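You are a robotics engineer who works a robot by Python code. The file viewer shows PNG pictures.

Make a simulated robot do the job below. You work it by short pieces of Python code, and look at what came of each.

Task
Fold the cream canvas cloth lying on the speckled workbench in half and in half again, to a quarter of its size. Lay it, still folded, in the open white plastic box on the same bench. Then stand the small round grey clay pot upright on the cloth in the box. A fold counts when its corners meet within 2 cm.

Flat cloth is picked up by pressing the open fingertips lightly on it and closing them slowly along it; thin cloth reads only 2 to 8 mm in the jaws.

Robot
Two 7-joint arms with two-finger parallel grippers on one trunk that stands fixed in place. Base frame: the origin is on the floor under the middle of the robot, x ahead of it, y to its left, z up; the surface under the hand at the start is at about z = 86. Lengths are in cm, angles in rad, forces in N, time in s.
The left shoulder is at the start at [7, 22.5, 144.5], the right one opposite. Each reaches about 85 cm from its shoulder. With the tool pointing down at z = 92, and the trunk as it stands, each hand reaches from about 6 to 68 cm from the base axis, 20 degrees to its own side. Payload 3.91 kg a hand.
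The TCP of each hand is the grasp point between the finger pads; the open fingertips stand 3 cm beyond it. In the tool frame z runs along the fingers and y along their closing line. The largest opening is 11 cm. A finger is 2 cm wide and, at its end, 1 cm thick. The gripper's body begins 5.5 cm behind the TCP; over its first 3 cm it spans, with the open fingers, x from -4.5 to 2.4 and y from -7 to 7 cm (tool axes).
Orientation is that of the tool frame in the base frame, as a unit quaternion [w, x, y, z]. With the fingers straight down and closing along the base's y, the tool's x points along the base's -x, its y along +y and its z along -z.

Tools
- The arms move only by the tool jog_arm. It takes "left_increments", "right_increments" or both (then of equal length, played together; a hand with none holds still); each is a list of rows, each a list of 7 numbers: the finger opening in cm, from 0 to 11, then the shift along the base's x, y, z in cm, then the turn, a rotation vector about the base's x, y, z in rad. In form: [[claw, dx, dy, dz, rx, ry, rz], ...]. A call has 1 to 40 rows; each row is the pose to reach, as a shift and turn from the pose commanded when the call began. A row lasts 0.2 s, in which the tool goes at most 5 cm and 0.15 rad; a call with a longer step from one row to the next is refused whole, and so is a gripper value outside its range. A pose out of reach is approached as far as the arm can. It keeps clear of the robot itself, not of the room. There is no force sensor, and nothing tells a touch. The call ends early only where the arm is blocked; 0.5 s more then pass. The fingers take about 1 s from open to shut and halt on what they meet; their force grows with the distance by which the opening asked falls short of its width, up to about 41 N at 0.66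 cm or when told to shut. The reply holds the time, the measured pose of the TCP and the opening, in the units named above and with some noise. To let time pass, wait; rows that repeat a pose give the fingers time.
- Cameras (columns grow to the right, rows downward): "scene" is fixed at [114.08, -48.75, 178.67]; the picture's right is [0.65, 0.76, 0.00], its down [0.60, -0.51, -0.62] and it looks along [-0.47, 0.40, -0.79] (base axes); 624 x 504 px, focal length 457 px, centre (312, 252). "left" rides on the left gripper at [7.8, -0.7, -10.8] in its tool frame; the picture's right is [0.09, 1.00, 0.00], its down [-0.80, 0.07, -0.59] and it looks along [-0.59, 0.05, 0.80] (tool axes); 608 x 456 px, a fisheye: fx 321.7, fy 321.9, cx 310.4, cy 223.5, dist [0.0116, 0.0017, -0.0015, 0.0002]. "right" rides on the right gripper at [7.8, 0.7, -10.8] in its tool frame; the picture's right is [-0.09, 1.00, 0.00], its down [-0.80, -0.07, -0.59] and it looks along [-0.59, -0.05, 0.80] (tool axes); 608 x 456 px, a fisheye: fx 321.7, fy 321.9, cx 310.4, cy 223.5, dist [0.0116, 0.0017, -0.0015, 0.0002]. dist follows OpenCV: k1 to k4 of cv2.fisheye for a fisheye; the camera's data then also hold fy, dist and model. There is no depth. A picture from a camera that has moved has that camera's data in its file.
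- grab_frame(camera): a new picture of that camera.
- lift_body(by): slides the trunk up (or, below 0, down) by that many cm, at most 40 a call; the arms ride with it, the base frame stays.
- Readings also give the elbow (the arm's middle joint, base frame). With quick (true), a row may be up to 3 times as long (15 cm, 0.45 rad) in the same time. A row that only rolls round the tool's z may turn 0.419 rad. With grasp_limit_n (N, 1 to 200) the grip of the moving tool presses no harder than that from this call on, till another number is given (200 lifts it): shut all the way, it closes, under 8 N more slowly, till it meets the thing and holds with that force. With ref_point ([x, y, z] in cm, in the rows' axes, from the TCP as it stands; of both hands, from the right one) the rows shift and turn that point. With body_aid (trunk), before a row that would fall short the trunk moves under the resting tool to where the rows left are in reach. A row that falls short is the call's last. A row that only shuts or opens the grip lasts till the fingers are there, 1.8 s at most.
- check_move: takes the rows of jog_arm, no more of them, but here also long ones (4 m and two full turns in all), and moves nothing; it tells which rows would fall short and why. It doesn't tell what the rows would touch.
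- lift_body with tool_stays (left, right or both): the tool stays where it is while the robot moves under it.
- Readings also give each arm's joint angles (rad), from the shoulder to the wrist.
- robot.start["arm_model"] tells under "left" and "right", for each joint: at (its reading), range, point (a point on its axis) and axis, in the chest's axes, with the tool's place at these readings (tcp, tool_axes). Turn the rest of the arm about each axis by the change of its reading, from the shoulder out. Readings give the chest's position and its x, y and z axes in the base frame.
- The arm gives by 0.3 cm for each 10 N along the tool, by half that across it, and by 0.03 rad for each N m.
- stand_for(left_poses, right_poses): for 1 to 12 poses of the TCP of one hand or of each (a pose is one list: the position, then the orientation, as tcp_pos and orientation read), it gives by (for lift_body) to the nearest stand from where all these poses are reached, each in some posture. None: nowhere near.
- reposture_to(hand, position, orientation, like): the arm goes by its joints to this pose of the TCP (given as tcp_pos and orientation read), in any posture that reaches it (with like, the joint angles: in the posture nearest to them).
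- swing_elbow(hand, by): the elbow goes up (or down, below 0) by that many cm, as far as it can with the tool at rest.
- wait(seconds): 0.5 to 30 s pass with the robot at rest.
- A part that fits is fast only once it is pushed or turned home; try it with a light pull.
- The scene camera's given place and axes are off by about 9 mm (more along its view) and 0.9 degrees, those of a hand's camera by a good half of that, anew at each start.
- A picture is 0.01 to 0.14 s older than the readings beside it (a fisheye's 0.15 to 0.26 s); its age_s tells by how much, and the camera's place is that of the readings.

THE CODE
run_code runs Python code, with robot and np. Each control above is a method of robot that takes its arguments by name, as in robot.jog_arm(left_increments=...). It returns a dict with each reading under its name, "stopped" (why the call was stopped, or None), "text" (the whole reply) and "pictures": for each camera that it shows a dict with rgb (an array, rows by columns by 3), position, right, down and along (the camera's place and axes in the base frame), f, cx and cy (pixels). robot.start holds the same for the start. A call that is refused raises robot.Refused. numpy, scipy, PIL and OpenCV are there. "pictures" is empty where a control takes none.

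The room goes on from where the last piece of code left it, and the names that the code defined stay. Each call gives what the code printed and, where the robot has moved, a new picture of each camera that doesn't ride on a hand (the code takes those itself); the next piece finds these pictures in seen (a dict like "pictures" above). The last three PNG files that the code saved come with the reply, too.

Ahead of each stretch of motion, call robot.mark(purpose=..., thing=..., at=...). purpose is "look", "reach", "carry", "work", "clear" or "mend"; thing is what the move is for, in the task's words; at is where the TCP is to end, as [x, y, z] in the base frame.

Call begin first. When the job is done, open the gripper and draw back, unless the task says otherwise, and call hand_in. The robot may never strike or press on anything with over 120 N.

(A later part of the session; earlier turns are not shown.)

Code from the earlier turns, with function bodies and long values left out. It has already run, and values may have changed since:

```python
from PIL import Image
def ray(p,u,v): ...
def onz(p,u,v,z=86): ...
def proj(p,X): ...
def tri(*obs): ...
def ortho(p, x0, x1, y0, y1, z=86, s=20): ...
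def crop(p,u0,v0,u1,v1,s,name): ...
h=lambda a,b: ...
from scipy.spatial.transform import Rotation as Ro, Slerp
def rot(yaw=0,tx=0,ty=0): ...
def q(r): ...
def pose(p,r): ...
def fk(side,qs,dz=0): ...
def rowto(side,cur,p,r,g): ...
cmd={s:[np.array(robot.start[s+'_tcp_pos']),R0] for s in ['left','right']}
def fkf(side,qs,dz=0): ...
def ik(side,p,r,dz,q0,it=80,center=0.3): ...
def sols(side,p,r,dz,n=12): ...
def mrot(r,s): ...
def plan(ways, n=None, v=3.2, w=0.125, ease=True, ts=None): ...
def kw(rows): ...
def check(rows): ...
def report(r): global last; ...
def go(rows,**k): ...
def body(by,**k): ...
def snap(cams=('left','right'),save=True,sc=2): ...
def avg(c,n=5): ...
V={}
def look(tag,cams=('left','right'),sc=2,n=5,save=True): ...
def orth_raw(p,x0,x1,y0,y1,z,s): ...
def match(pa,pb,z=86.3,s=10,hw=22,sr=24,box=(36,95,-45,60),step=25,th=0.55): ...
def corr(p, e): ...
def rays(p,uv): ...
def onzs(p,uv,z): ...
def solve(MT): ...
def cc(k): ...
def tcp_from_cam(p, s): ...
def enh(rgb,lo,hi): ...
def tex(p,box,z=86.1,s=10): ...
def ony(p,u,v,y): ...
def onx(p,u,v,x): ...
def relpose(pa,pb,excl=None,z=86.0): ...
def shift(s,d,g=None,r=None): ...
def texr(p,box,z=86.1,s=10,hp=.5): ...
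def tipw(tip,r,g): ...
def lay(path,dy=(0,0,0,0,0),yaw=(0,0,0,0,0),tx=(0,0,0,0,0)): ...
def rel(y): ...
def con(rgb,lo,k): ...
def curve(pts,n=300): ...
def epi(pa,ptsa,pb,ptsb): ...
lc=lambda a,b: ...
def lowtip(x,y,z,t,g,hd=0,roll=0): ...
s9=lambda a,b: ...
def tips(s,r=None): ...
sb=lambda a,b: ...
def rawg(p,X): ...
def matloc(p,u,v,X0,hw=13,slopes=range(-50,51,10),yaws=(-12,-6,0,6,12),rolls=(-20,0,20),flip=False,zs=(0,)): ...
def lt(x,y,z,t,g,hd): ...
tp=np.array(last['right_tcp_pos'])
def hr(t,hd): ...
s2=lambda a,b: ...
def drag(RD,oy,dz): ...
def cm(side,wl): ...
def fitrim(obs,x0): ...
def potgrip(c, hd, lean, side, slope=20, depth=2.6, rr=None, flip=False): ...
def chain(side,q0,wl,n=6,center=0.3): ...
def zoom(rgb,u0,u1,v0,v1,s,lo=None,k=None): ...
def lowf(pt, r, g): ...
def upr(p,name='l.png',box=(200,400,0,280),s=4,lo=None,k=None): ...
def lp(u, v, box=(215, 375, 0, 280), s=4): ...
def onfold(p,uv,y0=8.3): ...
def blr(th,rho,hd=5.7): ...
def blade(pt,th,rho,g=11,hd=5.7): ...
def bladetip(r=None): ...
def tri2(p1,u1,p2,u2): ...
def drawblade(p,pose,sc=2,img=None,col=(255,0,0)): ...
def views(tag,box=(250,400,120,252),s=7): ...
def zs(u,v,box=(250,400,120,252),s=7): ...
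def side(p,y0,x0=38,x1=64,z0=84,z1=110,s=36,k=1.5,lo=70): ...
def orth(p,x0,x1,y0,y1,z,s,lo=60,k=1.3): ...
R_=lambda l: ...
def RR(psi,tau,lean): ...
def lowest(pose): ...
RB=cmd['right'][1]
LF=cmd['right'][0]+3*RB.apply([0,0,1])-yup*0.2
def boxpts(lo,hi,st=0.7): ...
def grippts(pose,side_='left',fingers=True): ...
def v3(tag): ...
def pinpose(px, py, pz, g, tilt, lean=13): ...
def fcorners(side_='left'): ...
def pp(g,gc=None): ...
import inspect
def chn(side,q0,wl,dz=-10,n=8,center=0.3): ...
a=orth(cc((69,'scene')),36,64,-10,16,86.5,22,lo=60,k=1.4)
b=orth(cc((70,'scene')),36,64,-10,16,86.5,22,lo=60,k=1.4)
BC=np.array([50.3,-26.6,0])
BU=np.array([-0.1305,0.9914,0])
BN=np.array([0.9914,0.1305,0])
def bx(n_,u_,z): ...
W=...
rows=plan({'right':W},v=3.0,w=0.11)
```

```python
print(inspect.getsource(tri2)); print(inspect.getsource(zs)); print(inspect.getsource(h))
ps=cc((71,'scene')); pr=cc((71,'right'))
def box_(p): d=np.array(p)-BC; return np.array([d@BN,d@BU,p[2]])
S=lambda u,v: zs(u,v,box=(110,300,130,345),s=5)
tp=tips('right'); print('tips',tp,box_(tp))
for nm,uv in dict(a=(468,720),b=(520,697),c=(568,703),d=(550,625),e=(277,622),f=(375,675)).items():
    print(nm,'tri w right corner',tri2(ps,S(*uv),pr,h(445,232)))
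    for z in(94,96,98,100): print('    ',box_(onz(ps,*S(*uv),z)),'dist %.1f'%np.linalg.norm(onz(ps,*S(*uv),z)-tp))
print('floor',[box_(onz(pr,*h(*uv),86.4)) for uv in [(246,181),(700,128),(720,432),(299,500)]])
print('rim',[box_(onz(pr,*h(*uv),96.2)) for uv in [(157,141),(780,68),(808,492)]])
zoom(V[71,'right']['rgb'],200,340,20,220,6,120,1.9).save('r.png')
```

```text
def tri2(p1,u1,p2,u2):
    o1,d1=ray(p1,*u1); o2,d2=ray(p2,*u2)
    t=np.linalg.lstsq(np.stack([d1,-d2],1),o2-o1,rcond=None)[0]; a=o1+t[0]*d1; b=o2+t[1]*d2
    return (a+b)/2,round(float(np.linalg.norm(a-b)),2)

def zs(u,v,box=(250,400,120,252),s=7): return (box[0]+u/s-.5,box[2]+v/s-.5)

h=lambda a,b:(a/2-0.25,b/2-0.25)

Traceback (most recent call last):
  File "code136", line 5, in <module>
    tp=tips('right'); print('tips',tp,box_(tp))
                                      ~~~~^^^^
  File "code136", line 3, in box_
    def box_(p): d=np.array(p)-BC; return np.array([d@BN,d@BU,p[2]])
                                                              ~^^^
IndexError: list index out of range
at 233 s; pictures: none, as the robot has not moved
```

```python
tp=np.mean(tips('right'),0); print('tips',tp,box_(tp))
for nm,uv in dict(a=(468,720),b=(520,697),c=(568,703),d=(550,625),e=(277,622),f=(375,675)).items():
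    t_=tri2(ps,S(*uv),pr,h(445,232)); print(nm,'tri w right corner',box_(t_[0]),t_[1])
    for z in(94,96,98,100): print('    ',box_(onz(ps,*S(*uv),z)),'dist %.1f'%np.linalg.norm(onz(ps,*S(*uv),z)-tp))
print('floor',[box_(onz(pr,*h(*uv),86.4)) for uv in [(246,181),(700,128),(720,432),(299,500)]])
print('rim',[box_(onz(pr,*h(*uv),96.2)) for uv in [(157,141),(780,68),(808,492)]])
zoom(V[71,'right']['rgb'],200,340,20,220,5,120,1.9).save('r.png')
V[71,'scene']=avg('scene',25); zoom(V[71,'scene']['rgb'],155,235,190,285,12,20,1.3).save('z.png')
```

```text
tips [ 50.41 -29.62 108.98] [ -0.28  -3.01 108.98]
a tri w right corner [ 3.04 -1.1  93.91] 4.87
     [ 2.37 -3.47 94.  ] dist 15.2
     [ 3.75 -4.12 96.  ] dist 13.6
     [ 5.14 -4.78 98.  ] dist 12.4
     [  6.52  -5.44 100.  ] dist 11.5
b tri w right corner [ 3.45  0.09 93.92] 2.37
     [ 3.11 -1.06 94.  ] dist 15.5
     [ 4.47 -1.78 96.  ] dist 13.9
     [ 5.84 -2.49 98.  ] dist 12.6
     [  7.21  -3.21 100.  ] dist 11.7
c tri w right corner [ 3.93  1.03 92.31] 0.47
     [ 4.96  0.18 94.  ] dist 16.2
     [ 6.29 -0.56 96.  ] dist 14.8
     [ 7.61 -1.31 98.  ] dist 13.6
     [  8.94  -2.05 100.  ] dist 12.9
d tri w right corner [ 3.61  1.03 97.76] 0.03
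     [ 0.95  2.55 94.  ] dist 16.0
     [ 2.37  1.75 96.  ] dist 14.1
     [ 3.79  0.95 98.  ] dist 12.4
     [  5.21   0.15 100.  ] dist 11.0
e tri w right corner [  1.63  -4.18 104.96] 10.19
     [-8.54 -5.88 94.  ] dist 17.3
     [-6.89 -6.48 96.  ] dist 15.0
     [-5.25 -7.08 98.  ] dist 12.7
     [ -3.6   -7.68 100.  ] dist 10.6
f tri w right corner [ 2.28 -2.68 99.32] 7.65
     [-2.73 -4.72 94.  ] dist 15.3
     [-1.22 -5.34 96.  ] dist 13.2
     [ 0.28 -5.97 98.  ] dist 11.4
     [  1.79  -6.6  100.  ] dist 9.9
floor [array([ 9.51, 13.1 , 86.4 ]), array([  9.7 , -14.36,  86.4 ]), array([ -9.77, -14.26,  86.4 ]), array([-10.14,  13.02,  86.4 ])]
rim [array([10.35, 14.04, 96.2 ]), array([ 10.77, -15.13,  96.2 ]), array([-10.81, -15.46,  96.2 ])]
at 233 s; pictures: r.png, z.png
```

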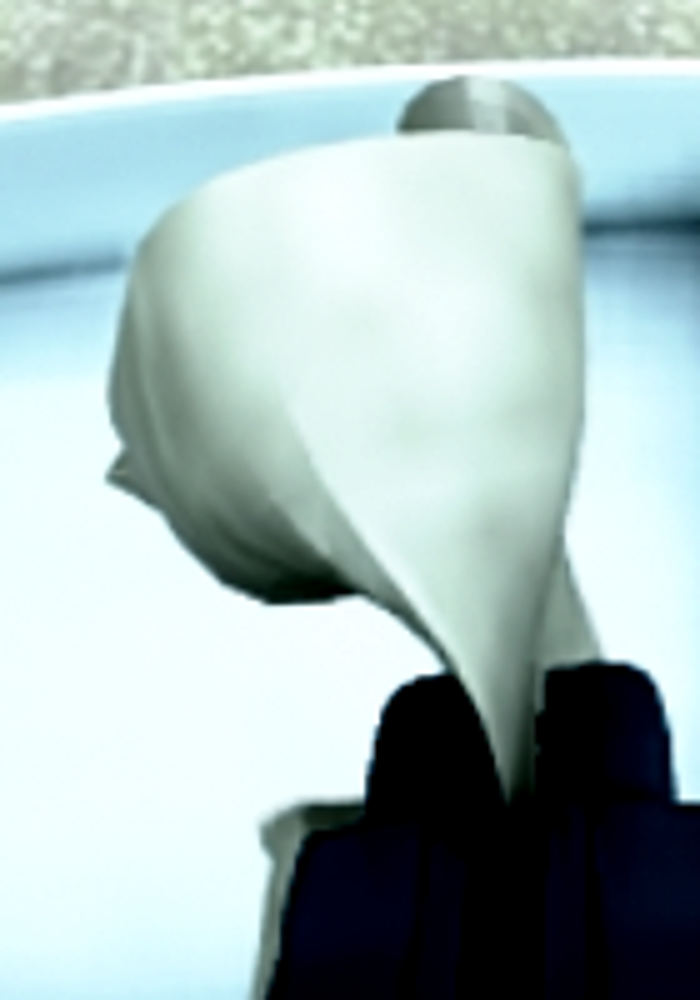

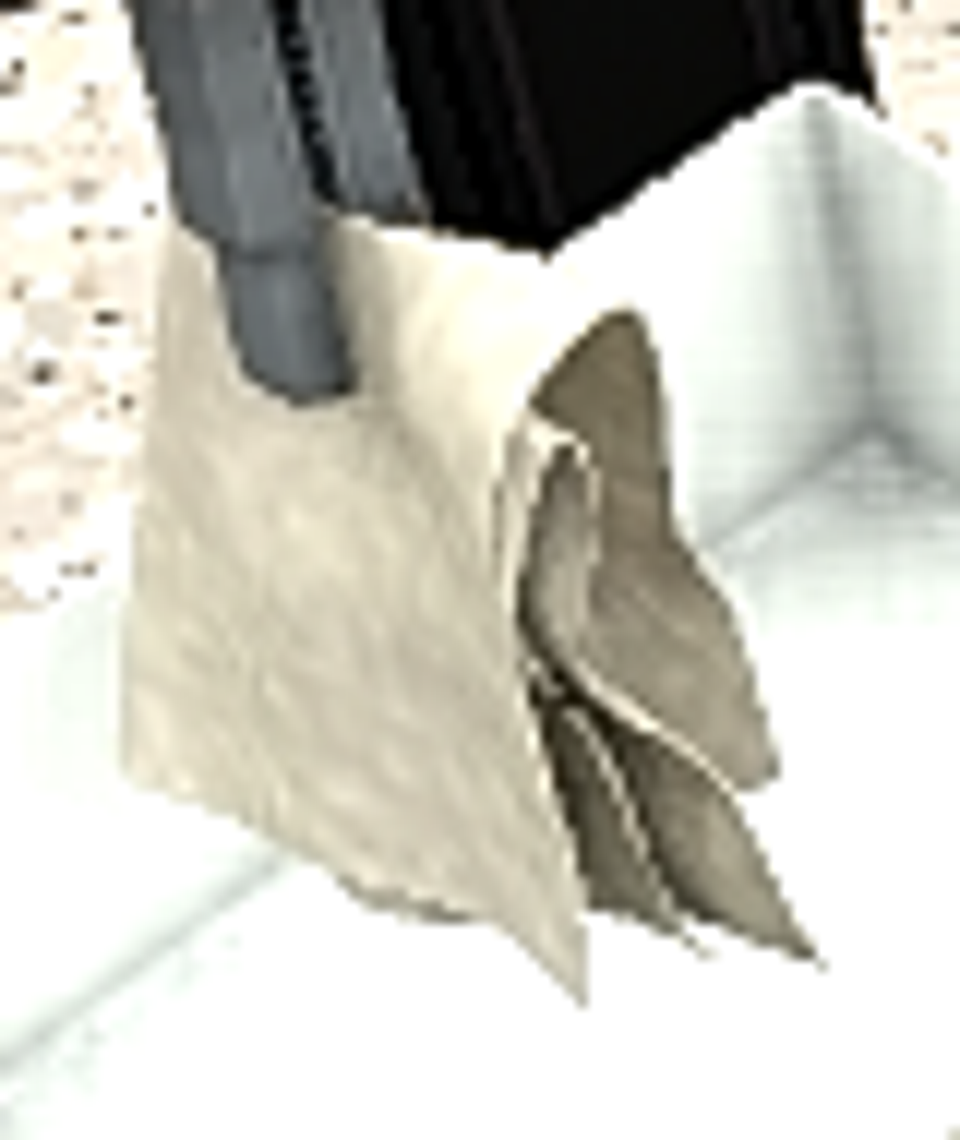

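```python
for uv in [(506,370),(530,362),(502,430),(638,303),(520,281),(445,200)]:
    print(uv,[box_(onz(pr,*h(*uv),z)) for z in(96,98,102)])
# box walls anew
def wallpts():
    L=[]
    for z in np.arange(86.4,96.5,0.3):
        t=(z-86.4)/9.8; n0,n1,u0,u1=-9.9-0.6*t,9.6+0.7*t,-14.2-0.5*t,13.05+0.9*t
        for n_ in np.arange(n0,n1,0.3): L+= [bx(n_,u0,z),bx(n_,u1,z)]
        for u_ in np.arange(u0,u1,0.3): L+= [bx(n0,u_,z),bx(n1,u_,z)]
    return np.array(L)
from scipy.spatial import cKDTree
BOXT=cKDTree(wallpts())
def clr(pose,s='right'):
    P_=grippts(pose,s); d,i=BOXT.query(P_); return round(float(d.min()),2),box_(P_[d.argmin()])
for u_,tau in[(3.3,14),(2.5,20),(4,8),(2,25),(1,30),(0,35)]:
    print(u_,tau,clr(tipw(bx(-1,u_,88.3),RR(3,tau,17),0.4)))
```

```text
(506, 370) [array([-2.63, -0.86, 96.  ]), array([-2.33, -0.81, 98.  ]), array([ -1.74,  -0.7 , 102.  ])]
(530, 362) [array([-2.41, -1.96, 96.  ]), array([-2.13, -1.83, 98.  ]), array([ -1.57,  -1.57, 102.  ])]
(502, 430) [array([-5.31, -0.33, 96.  ]), array([-4.83, -0.31, 98.  ]), array([ -3.86,  -0.28, 102.  ])]
(638, 303) [array([-0.33, -7.1 , 96.  ]), array([-0.19, -6.61, 98.  ]), array([  0.07,  -5.62, 102.  ])]
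(520, 281) [array([ 1.21, -1.92, 96.  ]), array([ 1.23, -1.79, 98.  ]), array([  1.28,  -1.54, 102.  ])]
(445, 200) [array([ 5.14,  0.96, 96.  ]), array([ 4.89,  0.88, 98.  ]), array([  4.39,   0.73, 102.  ])]
3.3 14 (1.03, array([-5.94, 12.93, 96.34]))
2.5 20 (0.62, array([-6.24, 13.4 , 96.56]))
4 8 (1.36, array([-5.82, 12.64, 96.6 ]))
2 25 (0.12, array([-5.78, 13.9 , 96.38]))
1 30 (0.11, array([-5.31, 13.95, 96.07]))
0 35 (0.08, array([-2.3 , 13.86, 95.68]))
at 233 s; pictures: none, as the robot has not moved
```

```python
for tau in(35,45):
    W1=[tipw(bx(-0.5,-8,110),RR(7.5,(tau+15)/2+3,20),0),tipw(bx(-0.5,-14,109),RR(7.5,tau,20),0)]
    W2=[tipw(bx(-0.5,-11,101),RR(7.5,tau,19),0),tipw(bx(-0.7,-7,93.5),RR(6,tau-5,18),0),tipw(bx(-1,-2,89.8),RR(4,26,17),0),tipw(bx(-1,3.3,88.3),RR(3,14,17),0)]
    rows=plan({'right':W1+W2},v=2.5,w=0.11); t=check(rows)
    chain('right',last['right_joint angles'],W1+W2)
    print([clr(w_)[0] for w_ in W1+W2])
```

```text
18 rows: every row is in reach
   [ 49.7 -33.4 112.5] q [ 2.21  0.88 -2.33  2.03 -1.33 -0.33 -0.73] err 0.00 margin 0.13 el [ 24.09 -44.7  145.47]
   [ 50.4 -39.1 111.3] q [ 2.13  0.98 -2.32  1.97 -1.36 -0.5  -0.89] err 0.00 margin 0.11 el [ 22.84 -46.73 142.76]
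   [ 50.1 -36.1 103.3] q [ 1.83  0.87 -2.23  1.88 -1.31 -0.63 -0.78] err 0.00 margin 0.16 el [ 27.06 -44.56 138.57]
   [ 49.4 -32.3  96. ] q [ 1.55  0.81 -2.08  1.76 -1.24 -0.69 -0.75] err 0.00 margin 0.22 el [ 28.97 -43.01 133.05]
   [ 48.6 -27.5  92.4] q [ 1.46  0.68 -2.05  1.69 -1.23 -0.66 -0.63] err 0.00 margin 0.23 el [ 31.21 -39.96 130.76]
   [ 48.  -22.8  91.1] q [ 1.34  0.74 -1.89  1.72 -1.12 -0.62 -0.7 ] err 0.00 margin 0.34 el [ 29.72 -41.3  128.51]
[14.9, 11.92, 5.65, 3.42, 2.38, 1.03]
19 rows: every row is in reach
   [ 49.6 -33.2 112.4] q [ 2.23  0.76 -2.4   2.04 -1.34 -0.34 -0.65] err 0.00 margin 0.13 el [ 25.82 -42.3  147.11]
   [ 50.4 -38.7 111. ] q [ 2.15  0.75 -2.48  1.97 -1.39 -0.54 -0.68] err 0.00 margin 0.08 el [ 26.88 -42.12 145.68]
   [ 50.  -35.7 103. ] q [ 1.88  0.61 -2.44  1.85 -1.37 -0.61 -0.53] err 0.00 margin 0.10 el [ 31.59 -38.63 140.81]
   [ 49.4 -31.9  95.7] q [ 1.64  0.55 -2.31  1.7  -1.33 -0.65 -0.5 ] err 0.00 margin 0.14 el [ 33.4  -36.91 134.84]
   [ 48.6 -27.5  92.4] q [ 1.47  0.67 -2.08  1.7  -1.22 -0.65 -0.62] err 0.00 margin 0.24 el [ 31.4  -39.77 131.12]
   [ 48.  -22.8  91.1] q [ 1.34  0.74 -1.89  1.72 -1.12 -0.62 -0.7 ] err 0.00 margin 0.34 el [ 29.72 -41.29 128.51]
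[14.82, 11.81, 5.62, 3.02, 2.38, 1.03]
at 233 s; pictures: scene
```

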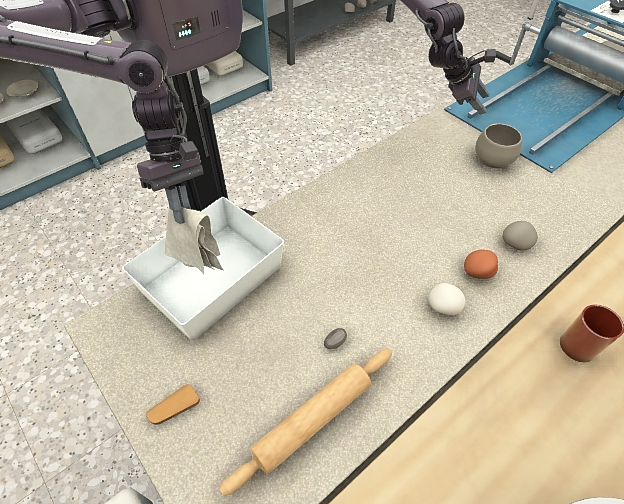

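```python
W1=[tipw(bx(-0.5,-8,110.5),RR(7.5,33,20),0),tipw(bx(-0.5,-15.5,109.5),RR(7.5,45,20),0)]
rows=plan({'right':W1},v=2.8,w=0.11); t=check(rows)
assert 'every row' in t
robot.mark(purpose='carry',thing='cream canvas cloth',at=[float(x) for x in W1[-1][0]])
r=go(rows)
V[72,'right']=avg('right',6); V[72,'scene']=avg('scene',12)
zoom(V[72,'scene']['rgb'],70,260,170,345,5,40,1.15).save('z.png')
Image.fromarray(V[72,'right']['rgb']).resize((1216,912),Image.BICUBIC).save('r.png')
```

```text
8 rows: every row is in reach
t 235.1 stopped None chest [0.64, 0.2, 133.52]
left pos [58.54, 58.69, 104.14] err [-0.05  0.03  0.09] roterr(deg) [-0.18  0.07  0.13] open 4.45 q [1.435, 1.176, -1.663, 1.306, -0.956, -0.672, -1.089] el [20.19, 49.24, 131.55]
right pos [50.74, -40.21, 111.36] err [ 0.19 -0.02 -0.13] roterr(deg) [-0.1   0.11  0.09] open 0.35 q [2.213, 0.833, -2.491, 1.984, -1.389, -0.552, -0.766] el [25.09, -43.91, 144.83]
at 236 s; pictures: scene, z.png, r.png
```

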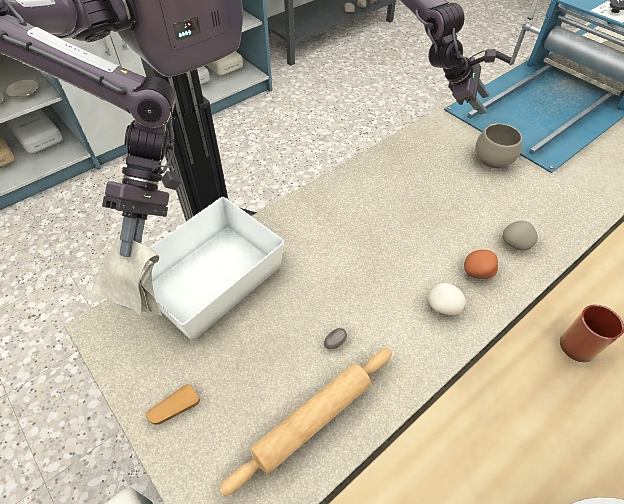

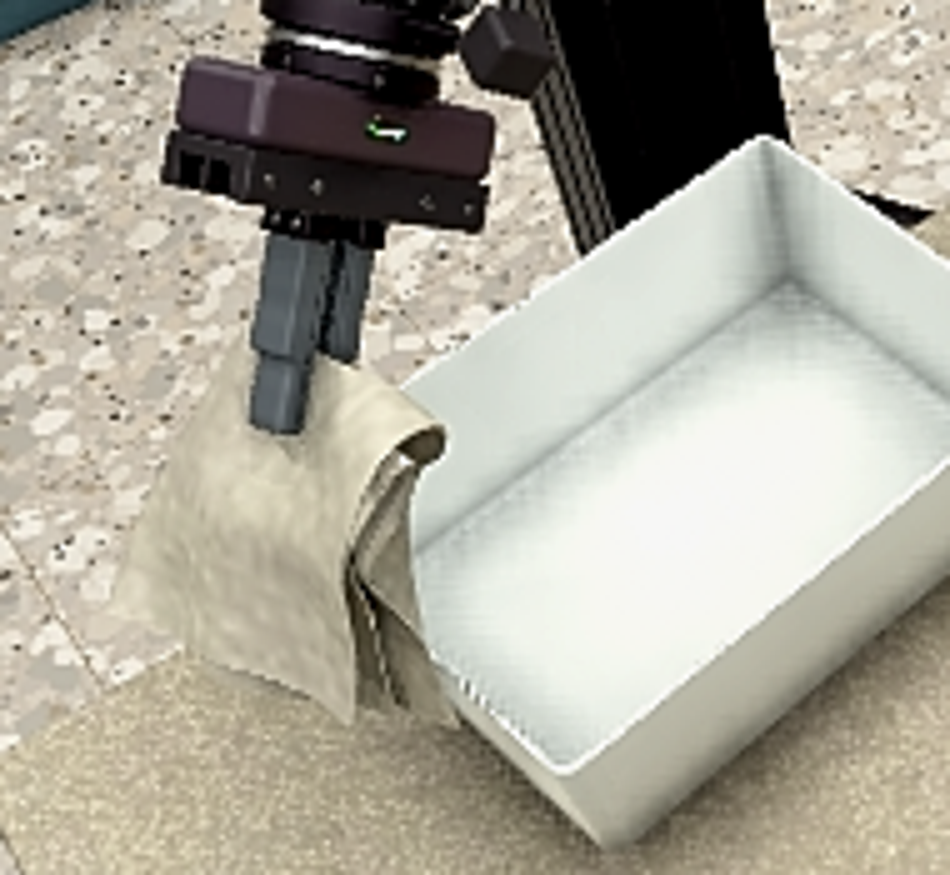

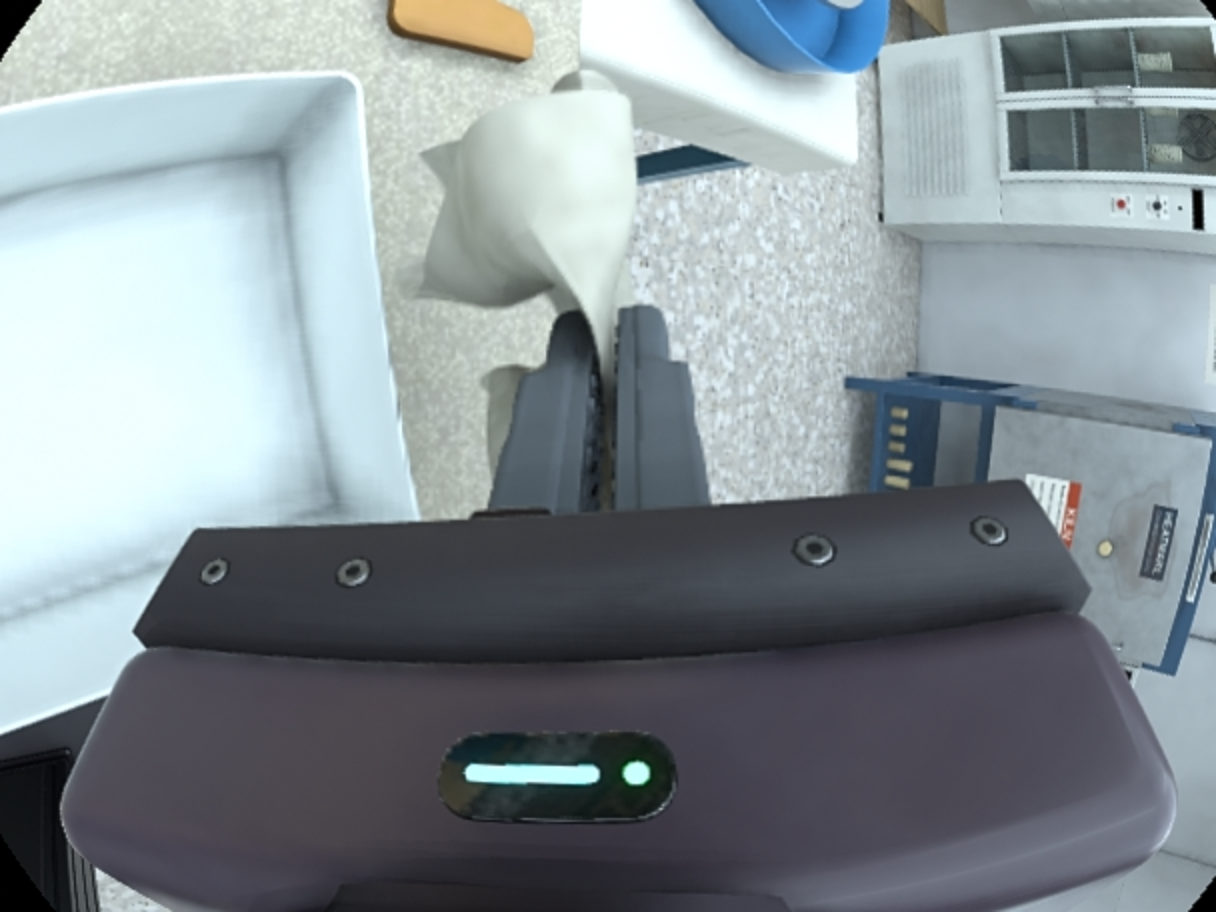

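```python
pr=cc((72,'right')); ps=cc((72,'scene'))
tp=np.mean(tips('right'),0)
for uv in [(420,293),(422,152),(484,375),(490,450),(500,305)]:
    print(uv,[(box_(onz(pr,*h(*uv),z)),round(float(np.linalg.norm(onz(pr,*h(*uv),z)-tp)),1)) for z in(96,98,100)])
print('rim',[box_(onz(pr,*h(*uv),96.2)) for uv in [(360,85),(383,300),(416,515)]])
W2=[tipw(bx(1.2,-17,103.5),RR(7.5,45,19),0),tipw(bx(1.6,-15.2,99.3),RR(7.5,45,18),0),tipw(bx(0.2,-10.5,96.5),RR(7,44,17),0),tipw(bx(-1,-6.5,92.6),RR(6,39,17),0),tipw(bx(-1.3,-2,89.7),RR(4,27,17),0),tipw(bx(-1.3,3.3,88.3),RR(3,14,17),0)]
rows=plan({'right':W2},v=1.9,w=0.09); t=check(rows)
def rowposes(rows,s): return [(cmd[s][0]+a[1:4],Ro.from_rotvec(a[4:])*cmd[s][1],max(a[0],.4)) for a in rows[s]]
print([clr(p_)[0] for p_ in rowposes(rows,'right')])
```

```text
(420, 293) [(array([  1.19, -17.21,  96.  ]), 13.6), (array([  1.22, -16.29,  98.  ]), 11.5), (array([  1.24, -15.36, 100.  ]), 9.5)]
(422, 152) [(array([  7.28, -17.99,  96.  ]), 15.6), (array([  6.83, -17.  ,  98.  ]), 13.5), (array([  6.38, -16.01, 100.  ]), 11.5)]
(484, 375) [(array([ -2.9 , -19.85,  96.  ]), 14.3), (array([ -2.55, -18.71,  98.  ]), 12.0), (array([ -2.2 , -17.57, 100.  ]), 9.8)]
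(490, 450) [(array([ -6.41, -19.61,  96.  ]), 15.2), (array([ -5.78, -18.49,  98.  ]), 13.0), (array([ -5.15, -17.38, 100.  ]), 10.7)]
(500, 305) [(array([  0.13, -21.14,  96.  ]), 14.5), (array([  0.24, -19.9 ,  98.  ]), 12.2), (array([  0.35, -18.66, 100.  ]), 9.9)]
rim [array([ 10.25, -15.28,  96.2 ]), array([  1.14, -15.41,  96.2 ]), array([ -8.19, -15.28,  96.2 ])]
19 rows: every row is in reach
[11.35, 9.94, 8.31, 6.67, 4.9, 2.98, 1.66, 1.85, 2.5, 3.53, 3.88, 3.05, 2.5, 2.21, 2.07, 1.99, 1.96, 1.37, 1.03]
at 236 s; pictures: scene
```

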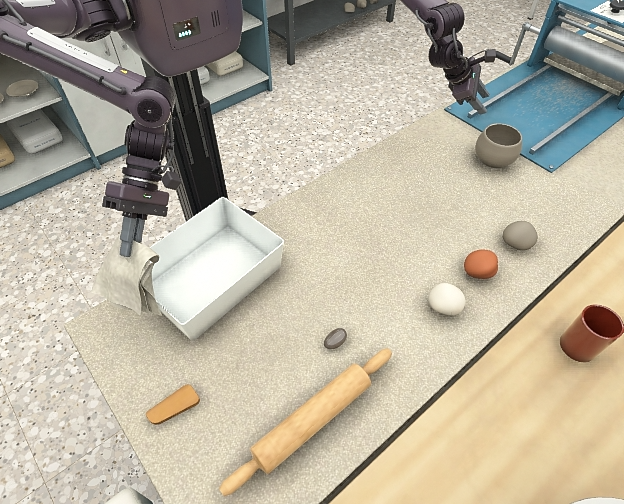

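```python
WA=[tipw(bx(0.3,-17.3,106.5),RR(7.5,45,19.5),0),tipw(bx(1.6,-17.2,102),RR(7.5,45,19),0),tipw(bx(1.8,-15.0,99.3),RR(7.5,45,18),0),tipw(bx(0.0,-10,96.3),RR(7,44,17),0)]
rows=plan({'right':WA},v=2.0,w=0.09); t=check(rows); cl=[clr(p_)[0] for p_ in rowposes(rows,'right')]; print(cl)
assert 'every row' in t and min(cl)>1.2
robot.mark(purpose='carry',thing='cream canvas cloth',at=[float(x) for x in WA[-1][0]])
r=go(rows)
V[73,'right']=avg('right',6); V[73,'scene']=avg('scene',16)
zoom(V[73,'scene']['rgb'],110,230,220,340,8,40,1.15).save('z.png')
Image.fromarray(V[73,'right']['rgb']).resize((1216,912),Image.BICUBIC).save('r.png')
```

```text
11 rows: every row is in reach
[11.45, 10.22, 8.59, 6.76, 5.02, 3.21, 1.83, 1.86, 2.34, 3.21, 3.7]
t 238.4 stopped None chest [0.54, 0.11, 133.29]
left pos [58.52, 58.66, 104.18] err [-0.07  0.    0.13] roterr(deg) [-0.18  0.07  0.13] open 4.45 q [1.438, 1.18, -1.662, 1.311, -0.965, -0.674, -1.087] el [20.08, 49.53, 131.48]
right pos [50.51, -34.91, 98.48] err [ 0.02 -0.27  0.12] roterr(deg) [ 0.04 -0.09  0.26] open 0.36 q [1.716, 0.628, -2.302, 1.754, -1.412, -0.67, -0.557] el [32.14, -38.58, 135.88]
at 239 s; pictures: scene, z.png, r.png
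```

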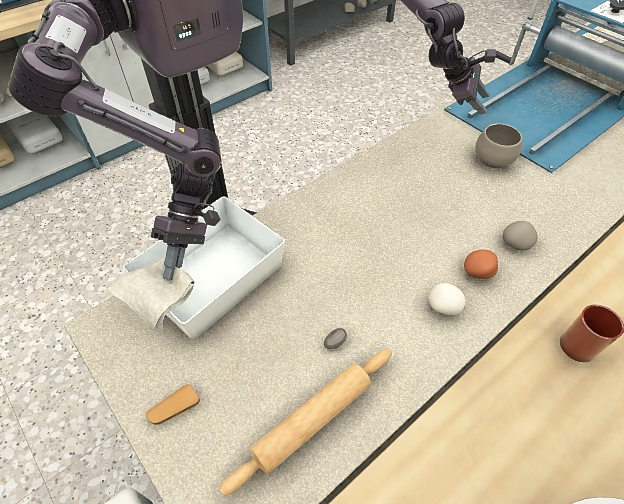

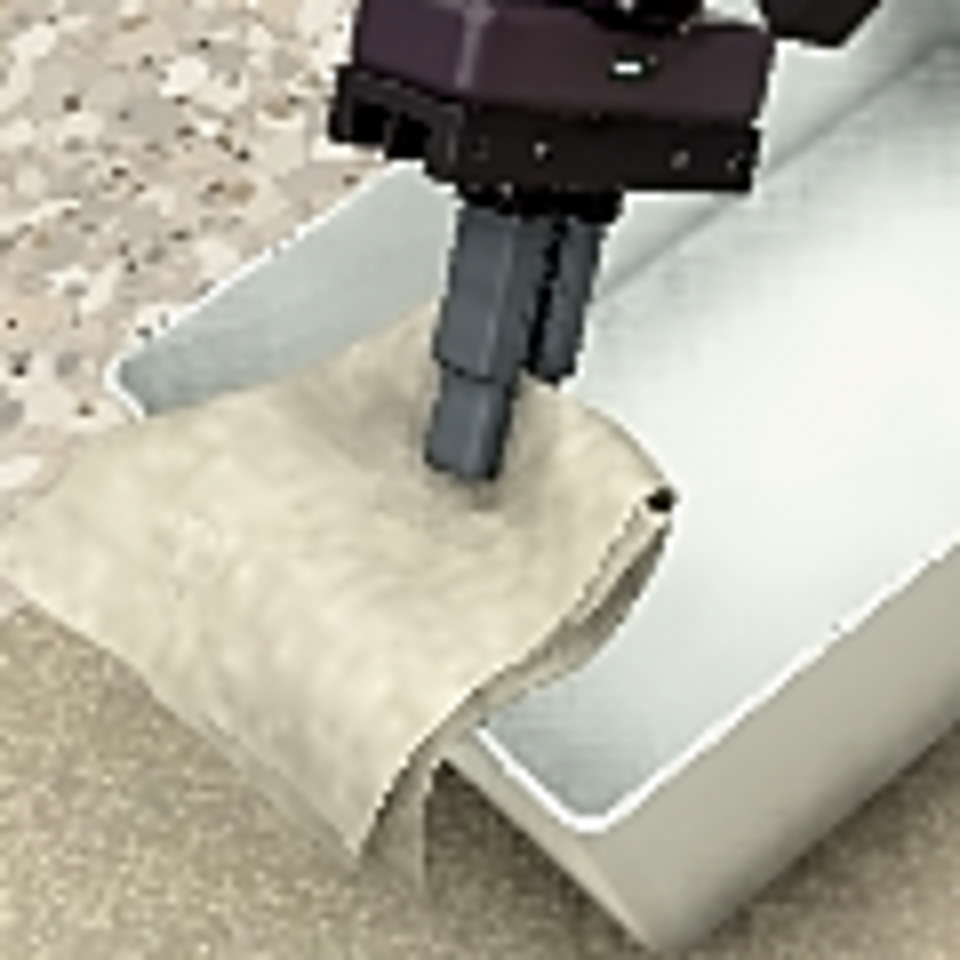

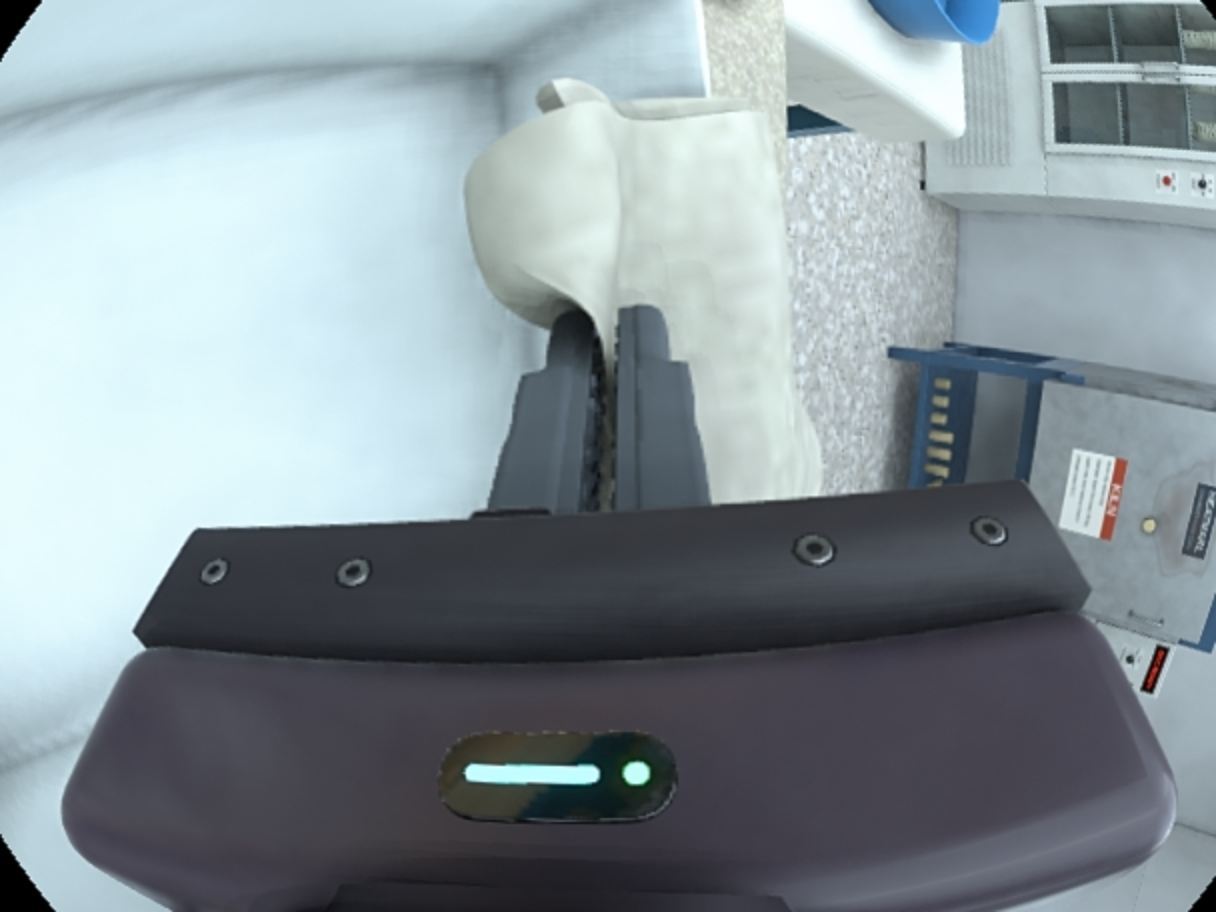

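```python
ps=cc((73,'scene')); S=lambda u,v: zs(u,v,box=(110,230,220,340),s=8)
for uv in [(145,415),(478,728),(110,378),(590,828)]: print(box_(onz(ps,*S(*uv),96.3)))
print('spine corner',[box_(onz(ps,*S(-10,570),z)) for z in(94,96,98)],'free',[box_(onz(ps,*S(358,857),z)) for z in(93,95,97)])
WB=[tipw(bx(0.1,-6.3,92.6),RR(7,39,17),0),tipw(bx(0.2,-2,89.7),RR(6.5,27,17),0),tipw(bx(0.2,3.1,88.2),RR(6,15,17),0)]
rows=plan({'right':WB},v=1.6,w=0.08); t=check(rows); cl=[clr(p_)[0] for p_ in rowposes(rows,'right')]; print(cl)
print(lowest(WB[-1]))
```

```text
[ -8.7  -15.01  96.3 ]
[  6.11 -14.89  96.3 ]
[-10.49 -14.94  96.3 ]
[ 10.58 -14.76  96.3 ]
spine corner [array([ -9.31, -20.38,  94.  ]), array([ -7.65, -20.63,  96.  ]), array([ -5.98, -20.89,  98.  ])] free [array([  4.77, -18.72,  93.  ]), array([  6.09, -19.01,  95.  ]), array([  7.4, -19.3,  97. ])]
11 rows: every row is in reach
[4.1, 4.1, 3.77, 3.52, 3.33, 3.23, 3.18, 3.14, 2.28, 1.57, 1.25]
(array([ 42.45, -15.73,  92.97]), array([ 49.05, -22.72,  87.66]))
at 239 s; pictures: scene
```

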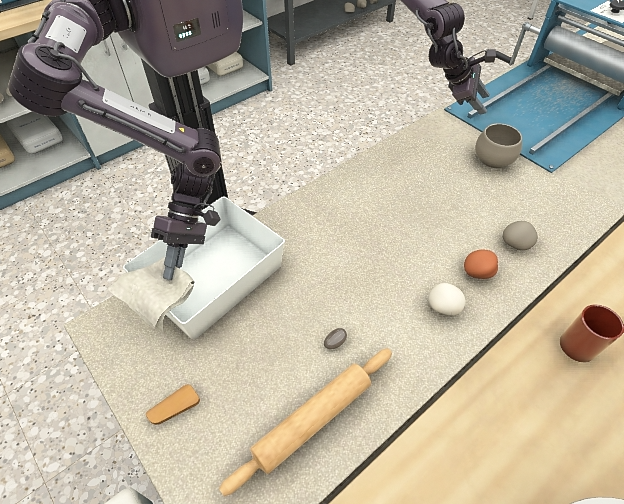

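```python
WB=[tipw(bx(0.4,-6.3,92.6),RR(7,39,17),0),tipw(bx(0.6,-2,89.7),RR(6.5,27,17),0),tipw(bx(0.6,3.1,88.2),RR(6,15,17),0)]
rows=plan({'right':WB},v=1.6,w=0.08); t=check(rows); cl=[clr(p_)[0] for p_ in rowposes(rows,'right')]; print(cl)
assert 'every row' in t and min(cl)>1.0
robot.mark(purpose='carry',thing='cream canvas cloth',at=[float(x) for x in WB[-1][0]])
r=go(rows)
V[74,'right']=avg('right',8); V[74,'scene']=avg('scene',16)
zoom(V[74,'scene']['rgb'],140,270,210,330,8,40,1.15).save('z.png')
Image.fromarray(V[74,'right']['rgb']).resize((1216,912),Image.BICUBIC).save('r.png')
```

```text
11 rows: every row is in reach
[4.1, 4.21, 3.98, 3.8, 3.66, 3.59, 3.56, 3.23, 2.28, 1.57, 1.25]
t 241.9 stopped None chest [0.36, 0.2, 133.94]
left pos [58.38, 58.72, 104.23] err [-0.21  0.06  0.18] roterr(deg) [-0.18  0.07  0.13] open 4.45 q [1.426, 1.171, -1.669, 1.299, -0.944, -0.67, -1.089] el [20.16, 49.52, 131.89]
right pos [49.66, -22.94, 91.43] err [ 0.12 -0.14  0.46] roterr(deg) [-0.67 -0.26  0.09] open 0.46 q [1.541, 0.653, -2.142, 1.724, -1.028, -0.515, -0.661] el [31.82, -39.78, 132.18]
at 242 s; pictures: scene, z.png, r.png
```

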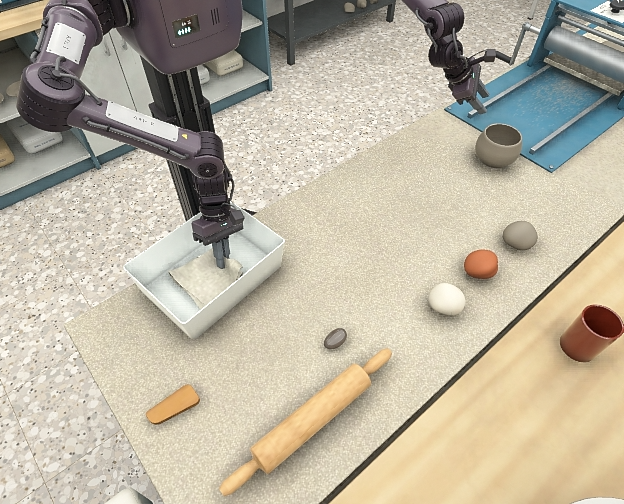

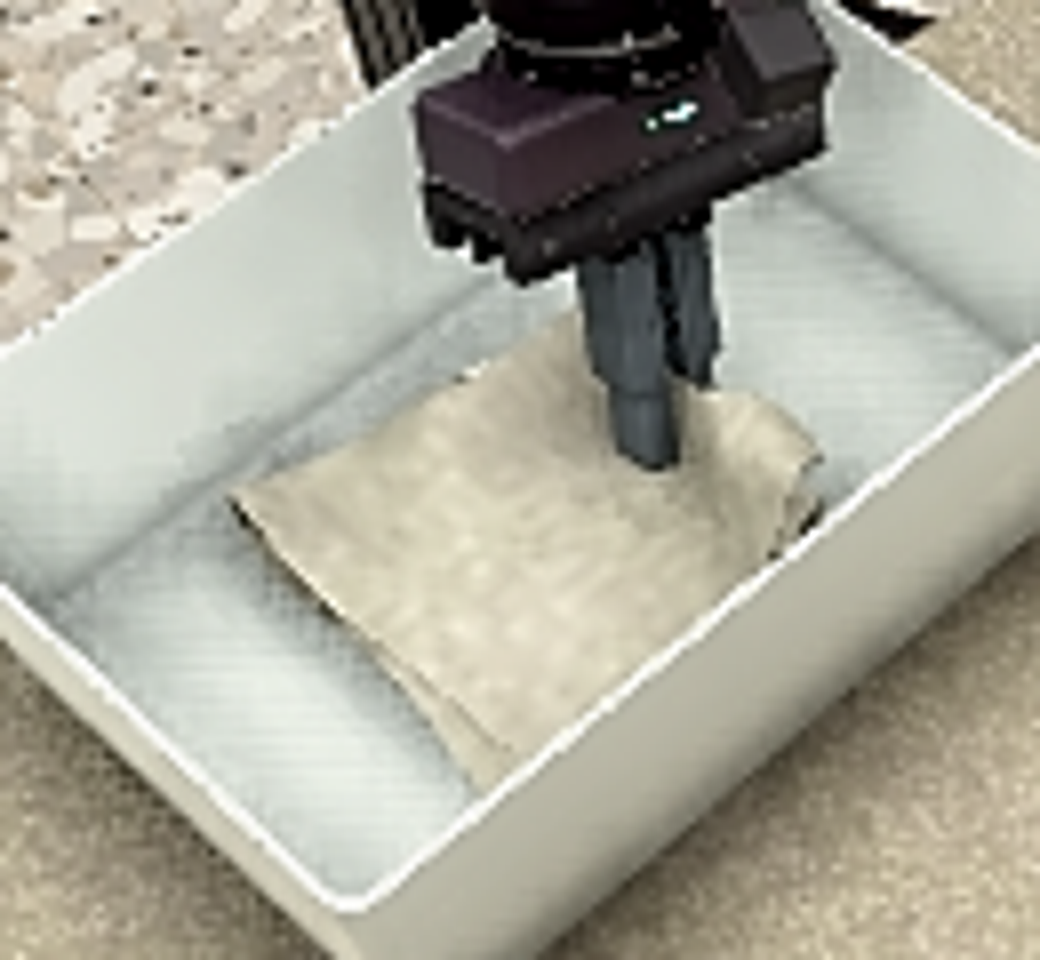

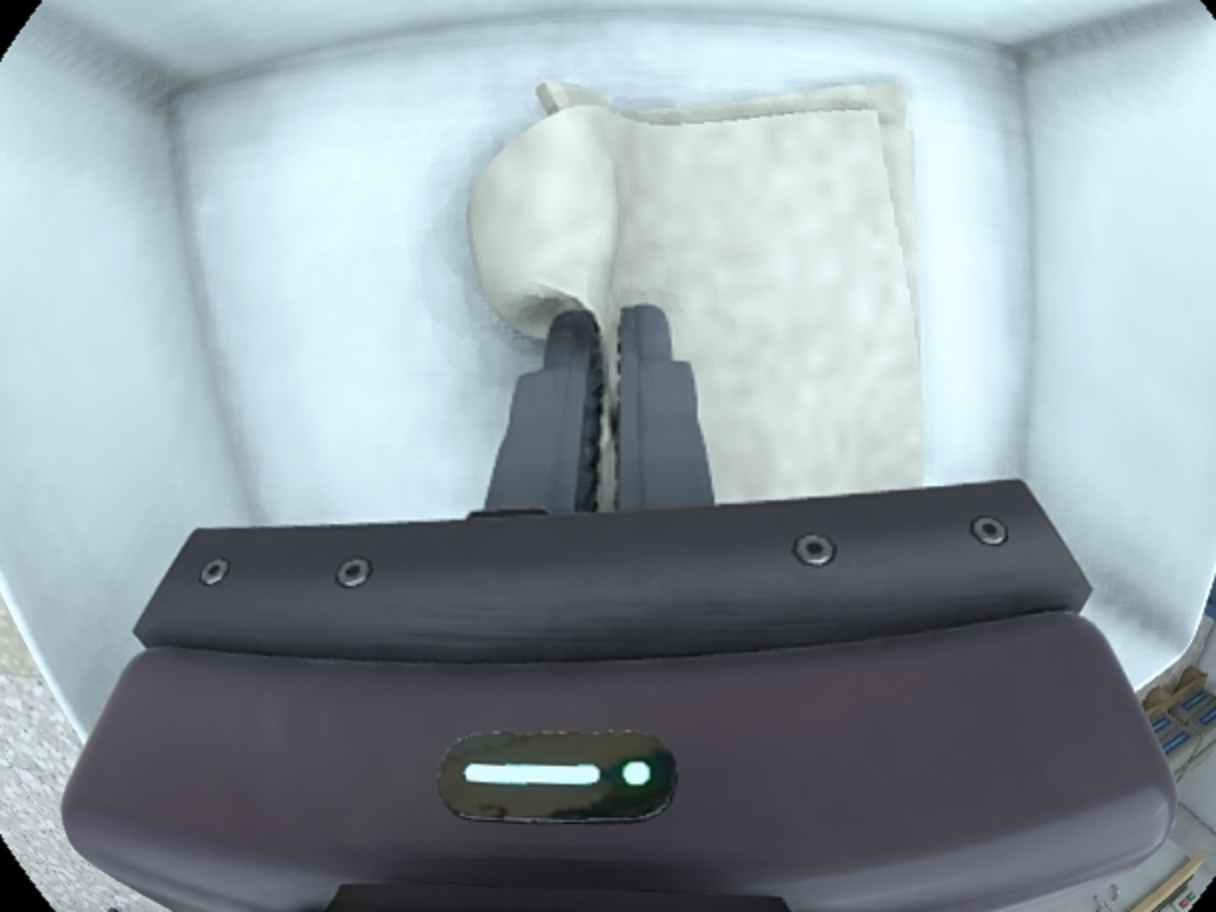

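```python
V[74,'right']=avg('right',20)
pr=cc((74,'right')); ps=cc((74,'scene'))
zoom(V[74,'right']['rgb'],390,480,25,100,12,150,2.6).save('r.png')
for z in(86.6,87.2):
    C_=np.array([box_(onz(pr,*h(*uv),z)) for uv in [(877,111),(913,131),(905,86)]]); print(C_, np.linalg.norm(C_[:,None]-C_[None],axis=2))
print('floor',[box_(onz(pr,*h(*uv),86.4)) for uv in [(168,98),(1020,52),(600,10)]])
a=V[69,'scene']['rgb'].astype(float); b=V[74,'scene']['rgb'].astype(float)
d=np.clip(128+2*(b-a),0,255).astype(np.uint8)
zoom(d,110,300,185,350,5,0,1).save('z.png')
print(robot.grab_frame(camera='scene').keys())
```

```text
[[ 6.64 -6.97 86.6 ]
 [ 6.04 -8.4  86.6 ]
 [ 7.57 -8.26 86.6 ]] [[0.   1.54 1.59]
 [1.54 0.   1.54]
 [1.59 1.54 0.  ]]
[[ 6.53 -6.52 87.2 ]
 [ 5.95 -7.9  87.2 ]
 [ 7.43 -7.76 87.2 ]] [[0.   1.49 1.53]
 [1.49 0.   1.48]
 [1.53 1.48 0.  ]]
floor [array([ 9.44, 13.76, 86.4 ]), array([  9.64, -14.56,  86.4 ]), array([ 9.75,  1.58, 86.4 ])]
dict_keys(['stopped', 'text', 'taken', 'pictures'])
at 242 s; pictures: r.png, z.png
```

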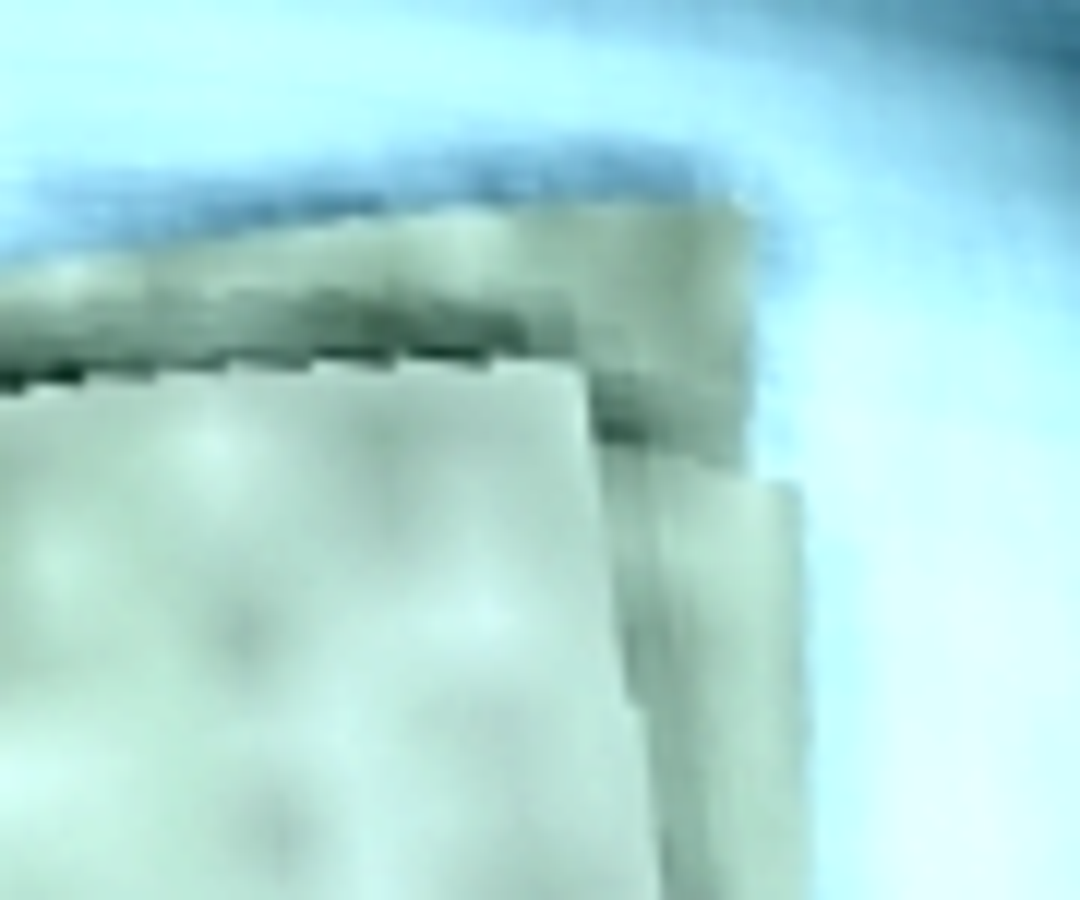

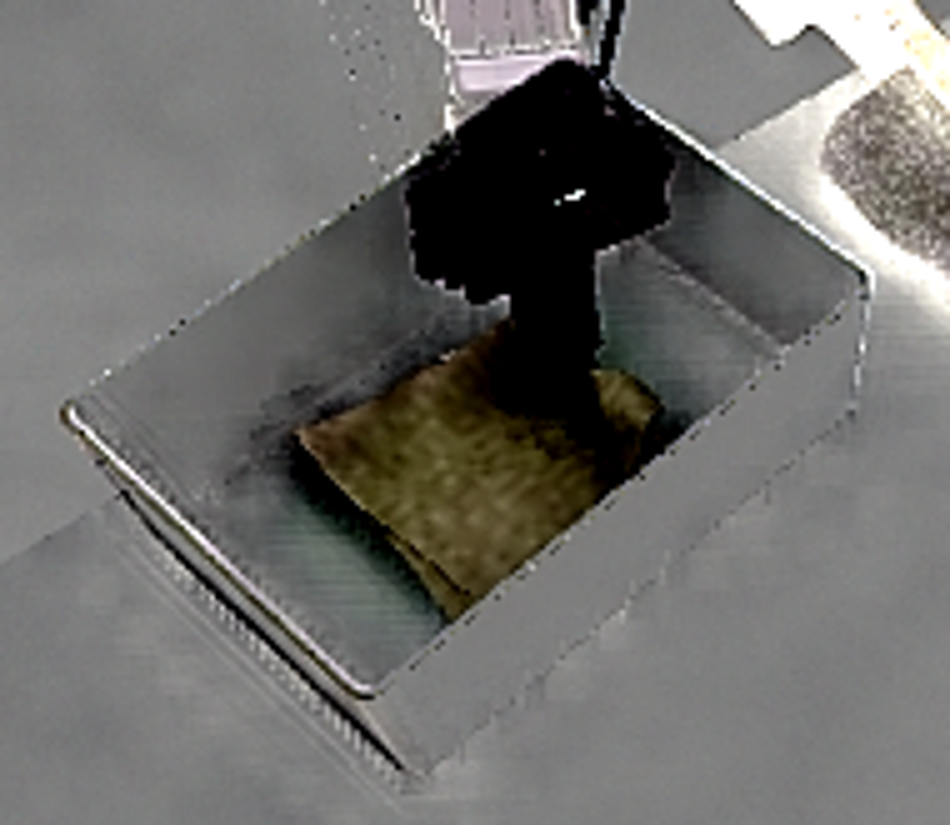

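```python
RE=RR(6,15,17)
W=[tipw(bx(0.6,3.1,88.25),RE,1.5),tipw(bx(0.6,3.15,88.35),RE,3.0),tipw(bx(0.6,3.2,88.55),RE,4.2),tipw(bx(0.6,3.3,88.8),RE,4.2)]
rows={'right':np.array([rowto('right',cmd['right'],*w_) for w_ in W])}
print([clr(p_)[0] for p_ in W])
robot.mark(purpose='clear',thing='cream canvas cloth',at=[float(x) for x in W[-1][0]])
r=go(rows)
V[75,'right']=avg('right',16); V[75,'scene']=avg('scene',16)
zoom(V[75,'scene']['rgb'],140,270,210,330,8,40,1.15).save('z.png')
Image.fromarray(V[75,'right']['rgb']).resize((1216,912),Image.BICUBIC).save('r.png')
```

```text
[1.27, 1.26, 1.26, 1.22]
t 243.5 stopped None chest [0.61, 0.17, 134.03]
left pos [58.36, 58.57, 104.2] err [-0.23 -0.09  0.15] roterr(deg) [-0.18  0.07  0.13] open 4.45 q [1.426, 1.175, -1.669, 1.302, -0.944, -0.67, -1.089] el [20.16, 49.52, 131.89]
right pos [49.42, -22.58, 91.52] err [-0.09  0.02 -0.05] roterr(deg) [-0.24  0.03  0.24] open 4.18 q [1.541, 0.653, -2.136, 1.735, -1.033, -0.511, -0.651] el [31.82, -39.78, 132.18]
at 244 s; pictures: scene, z.png, r.png
```

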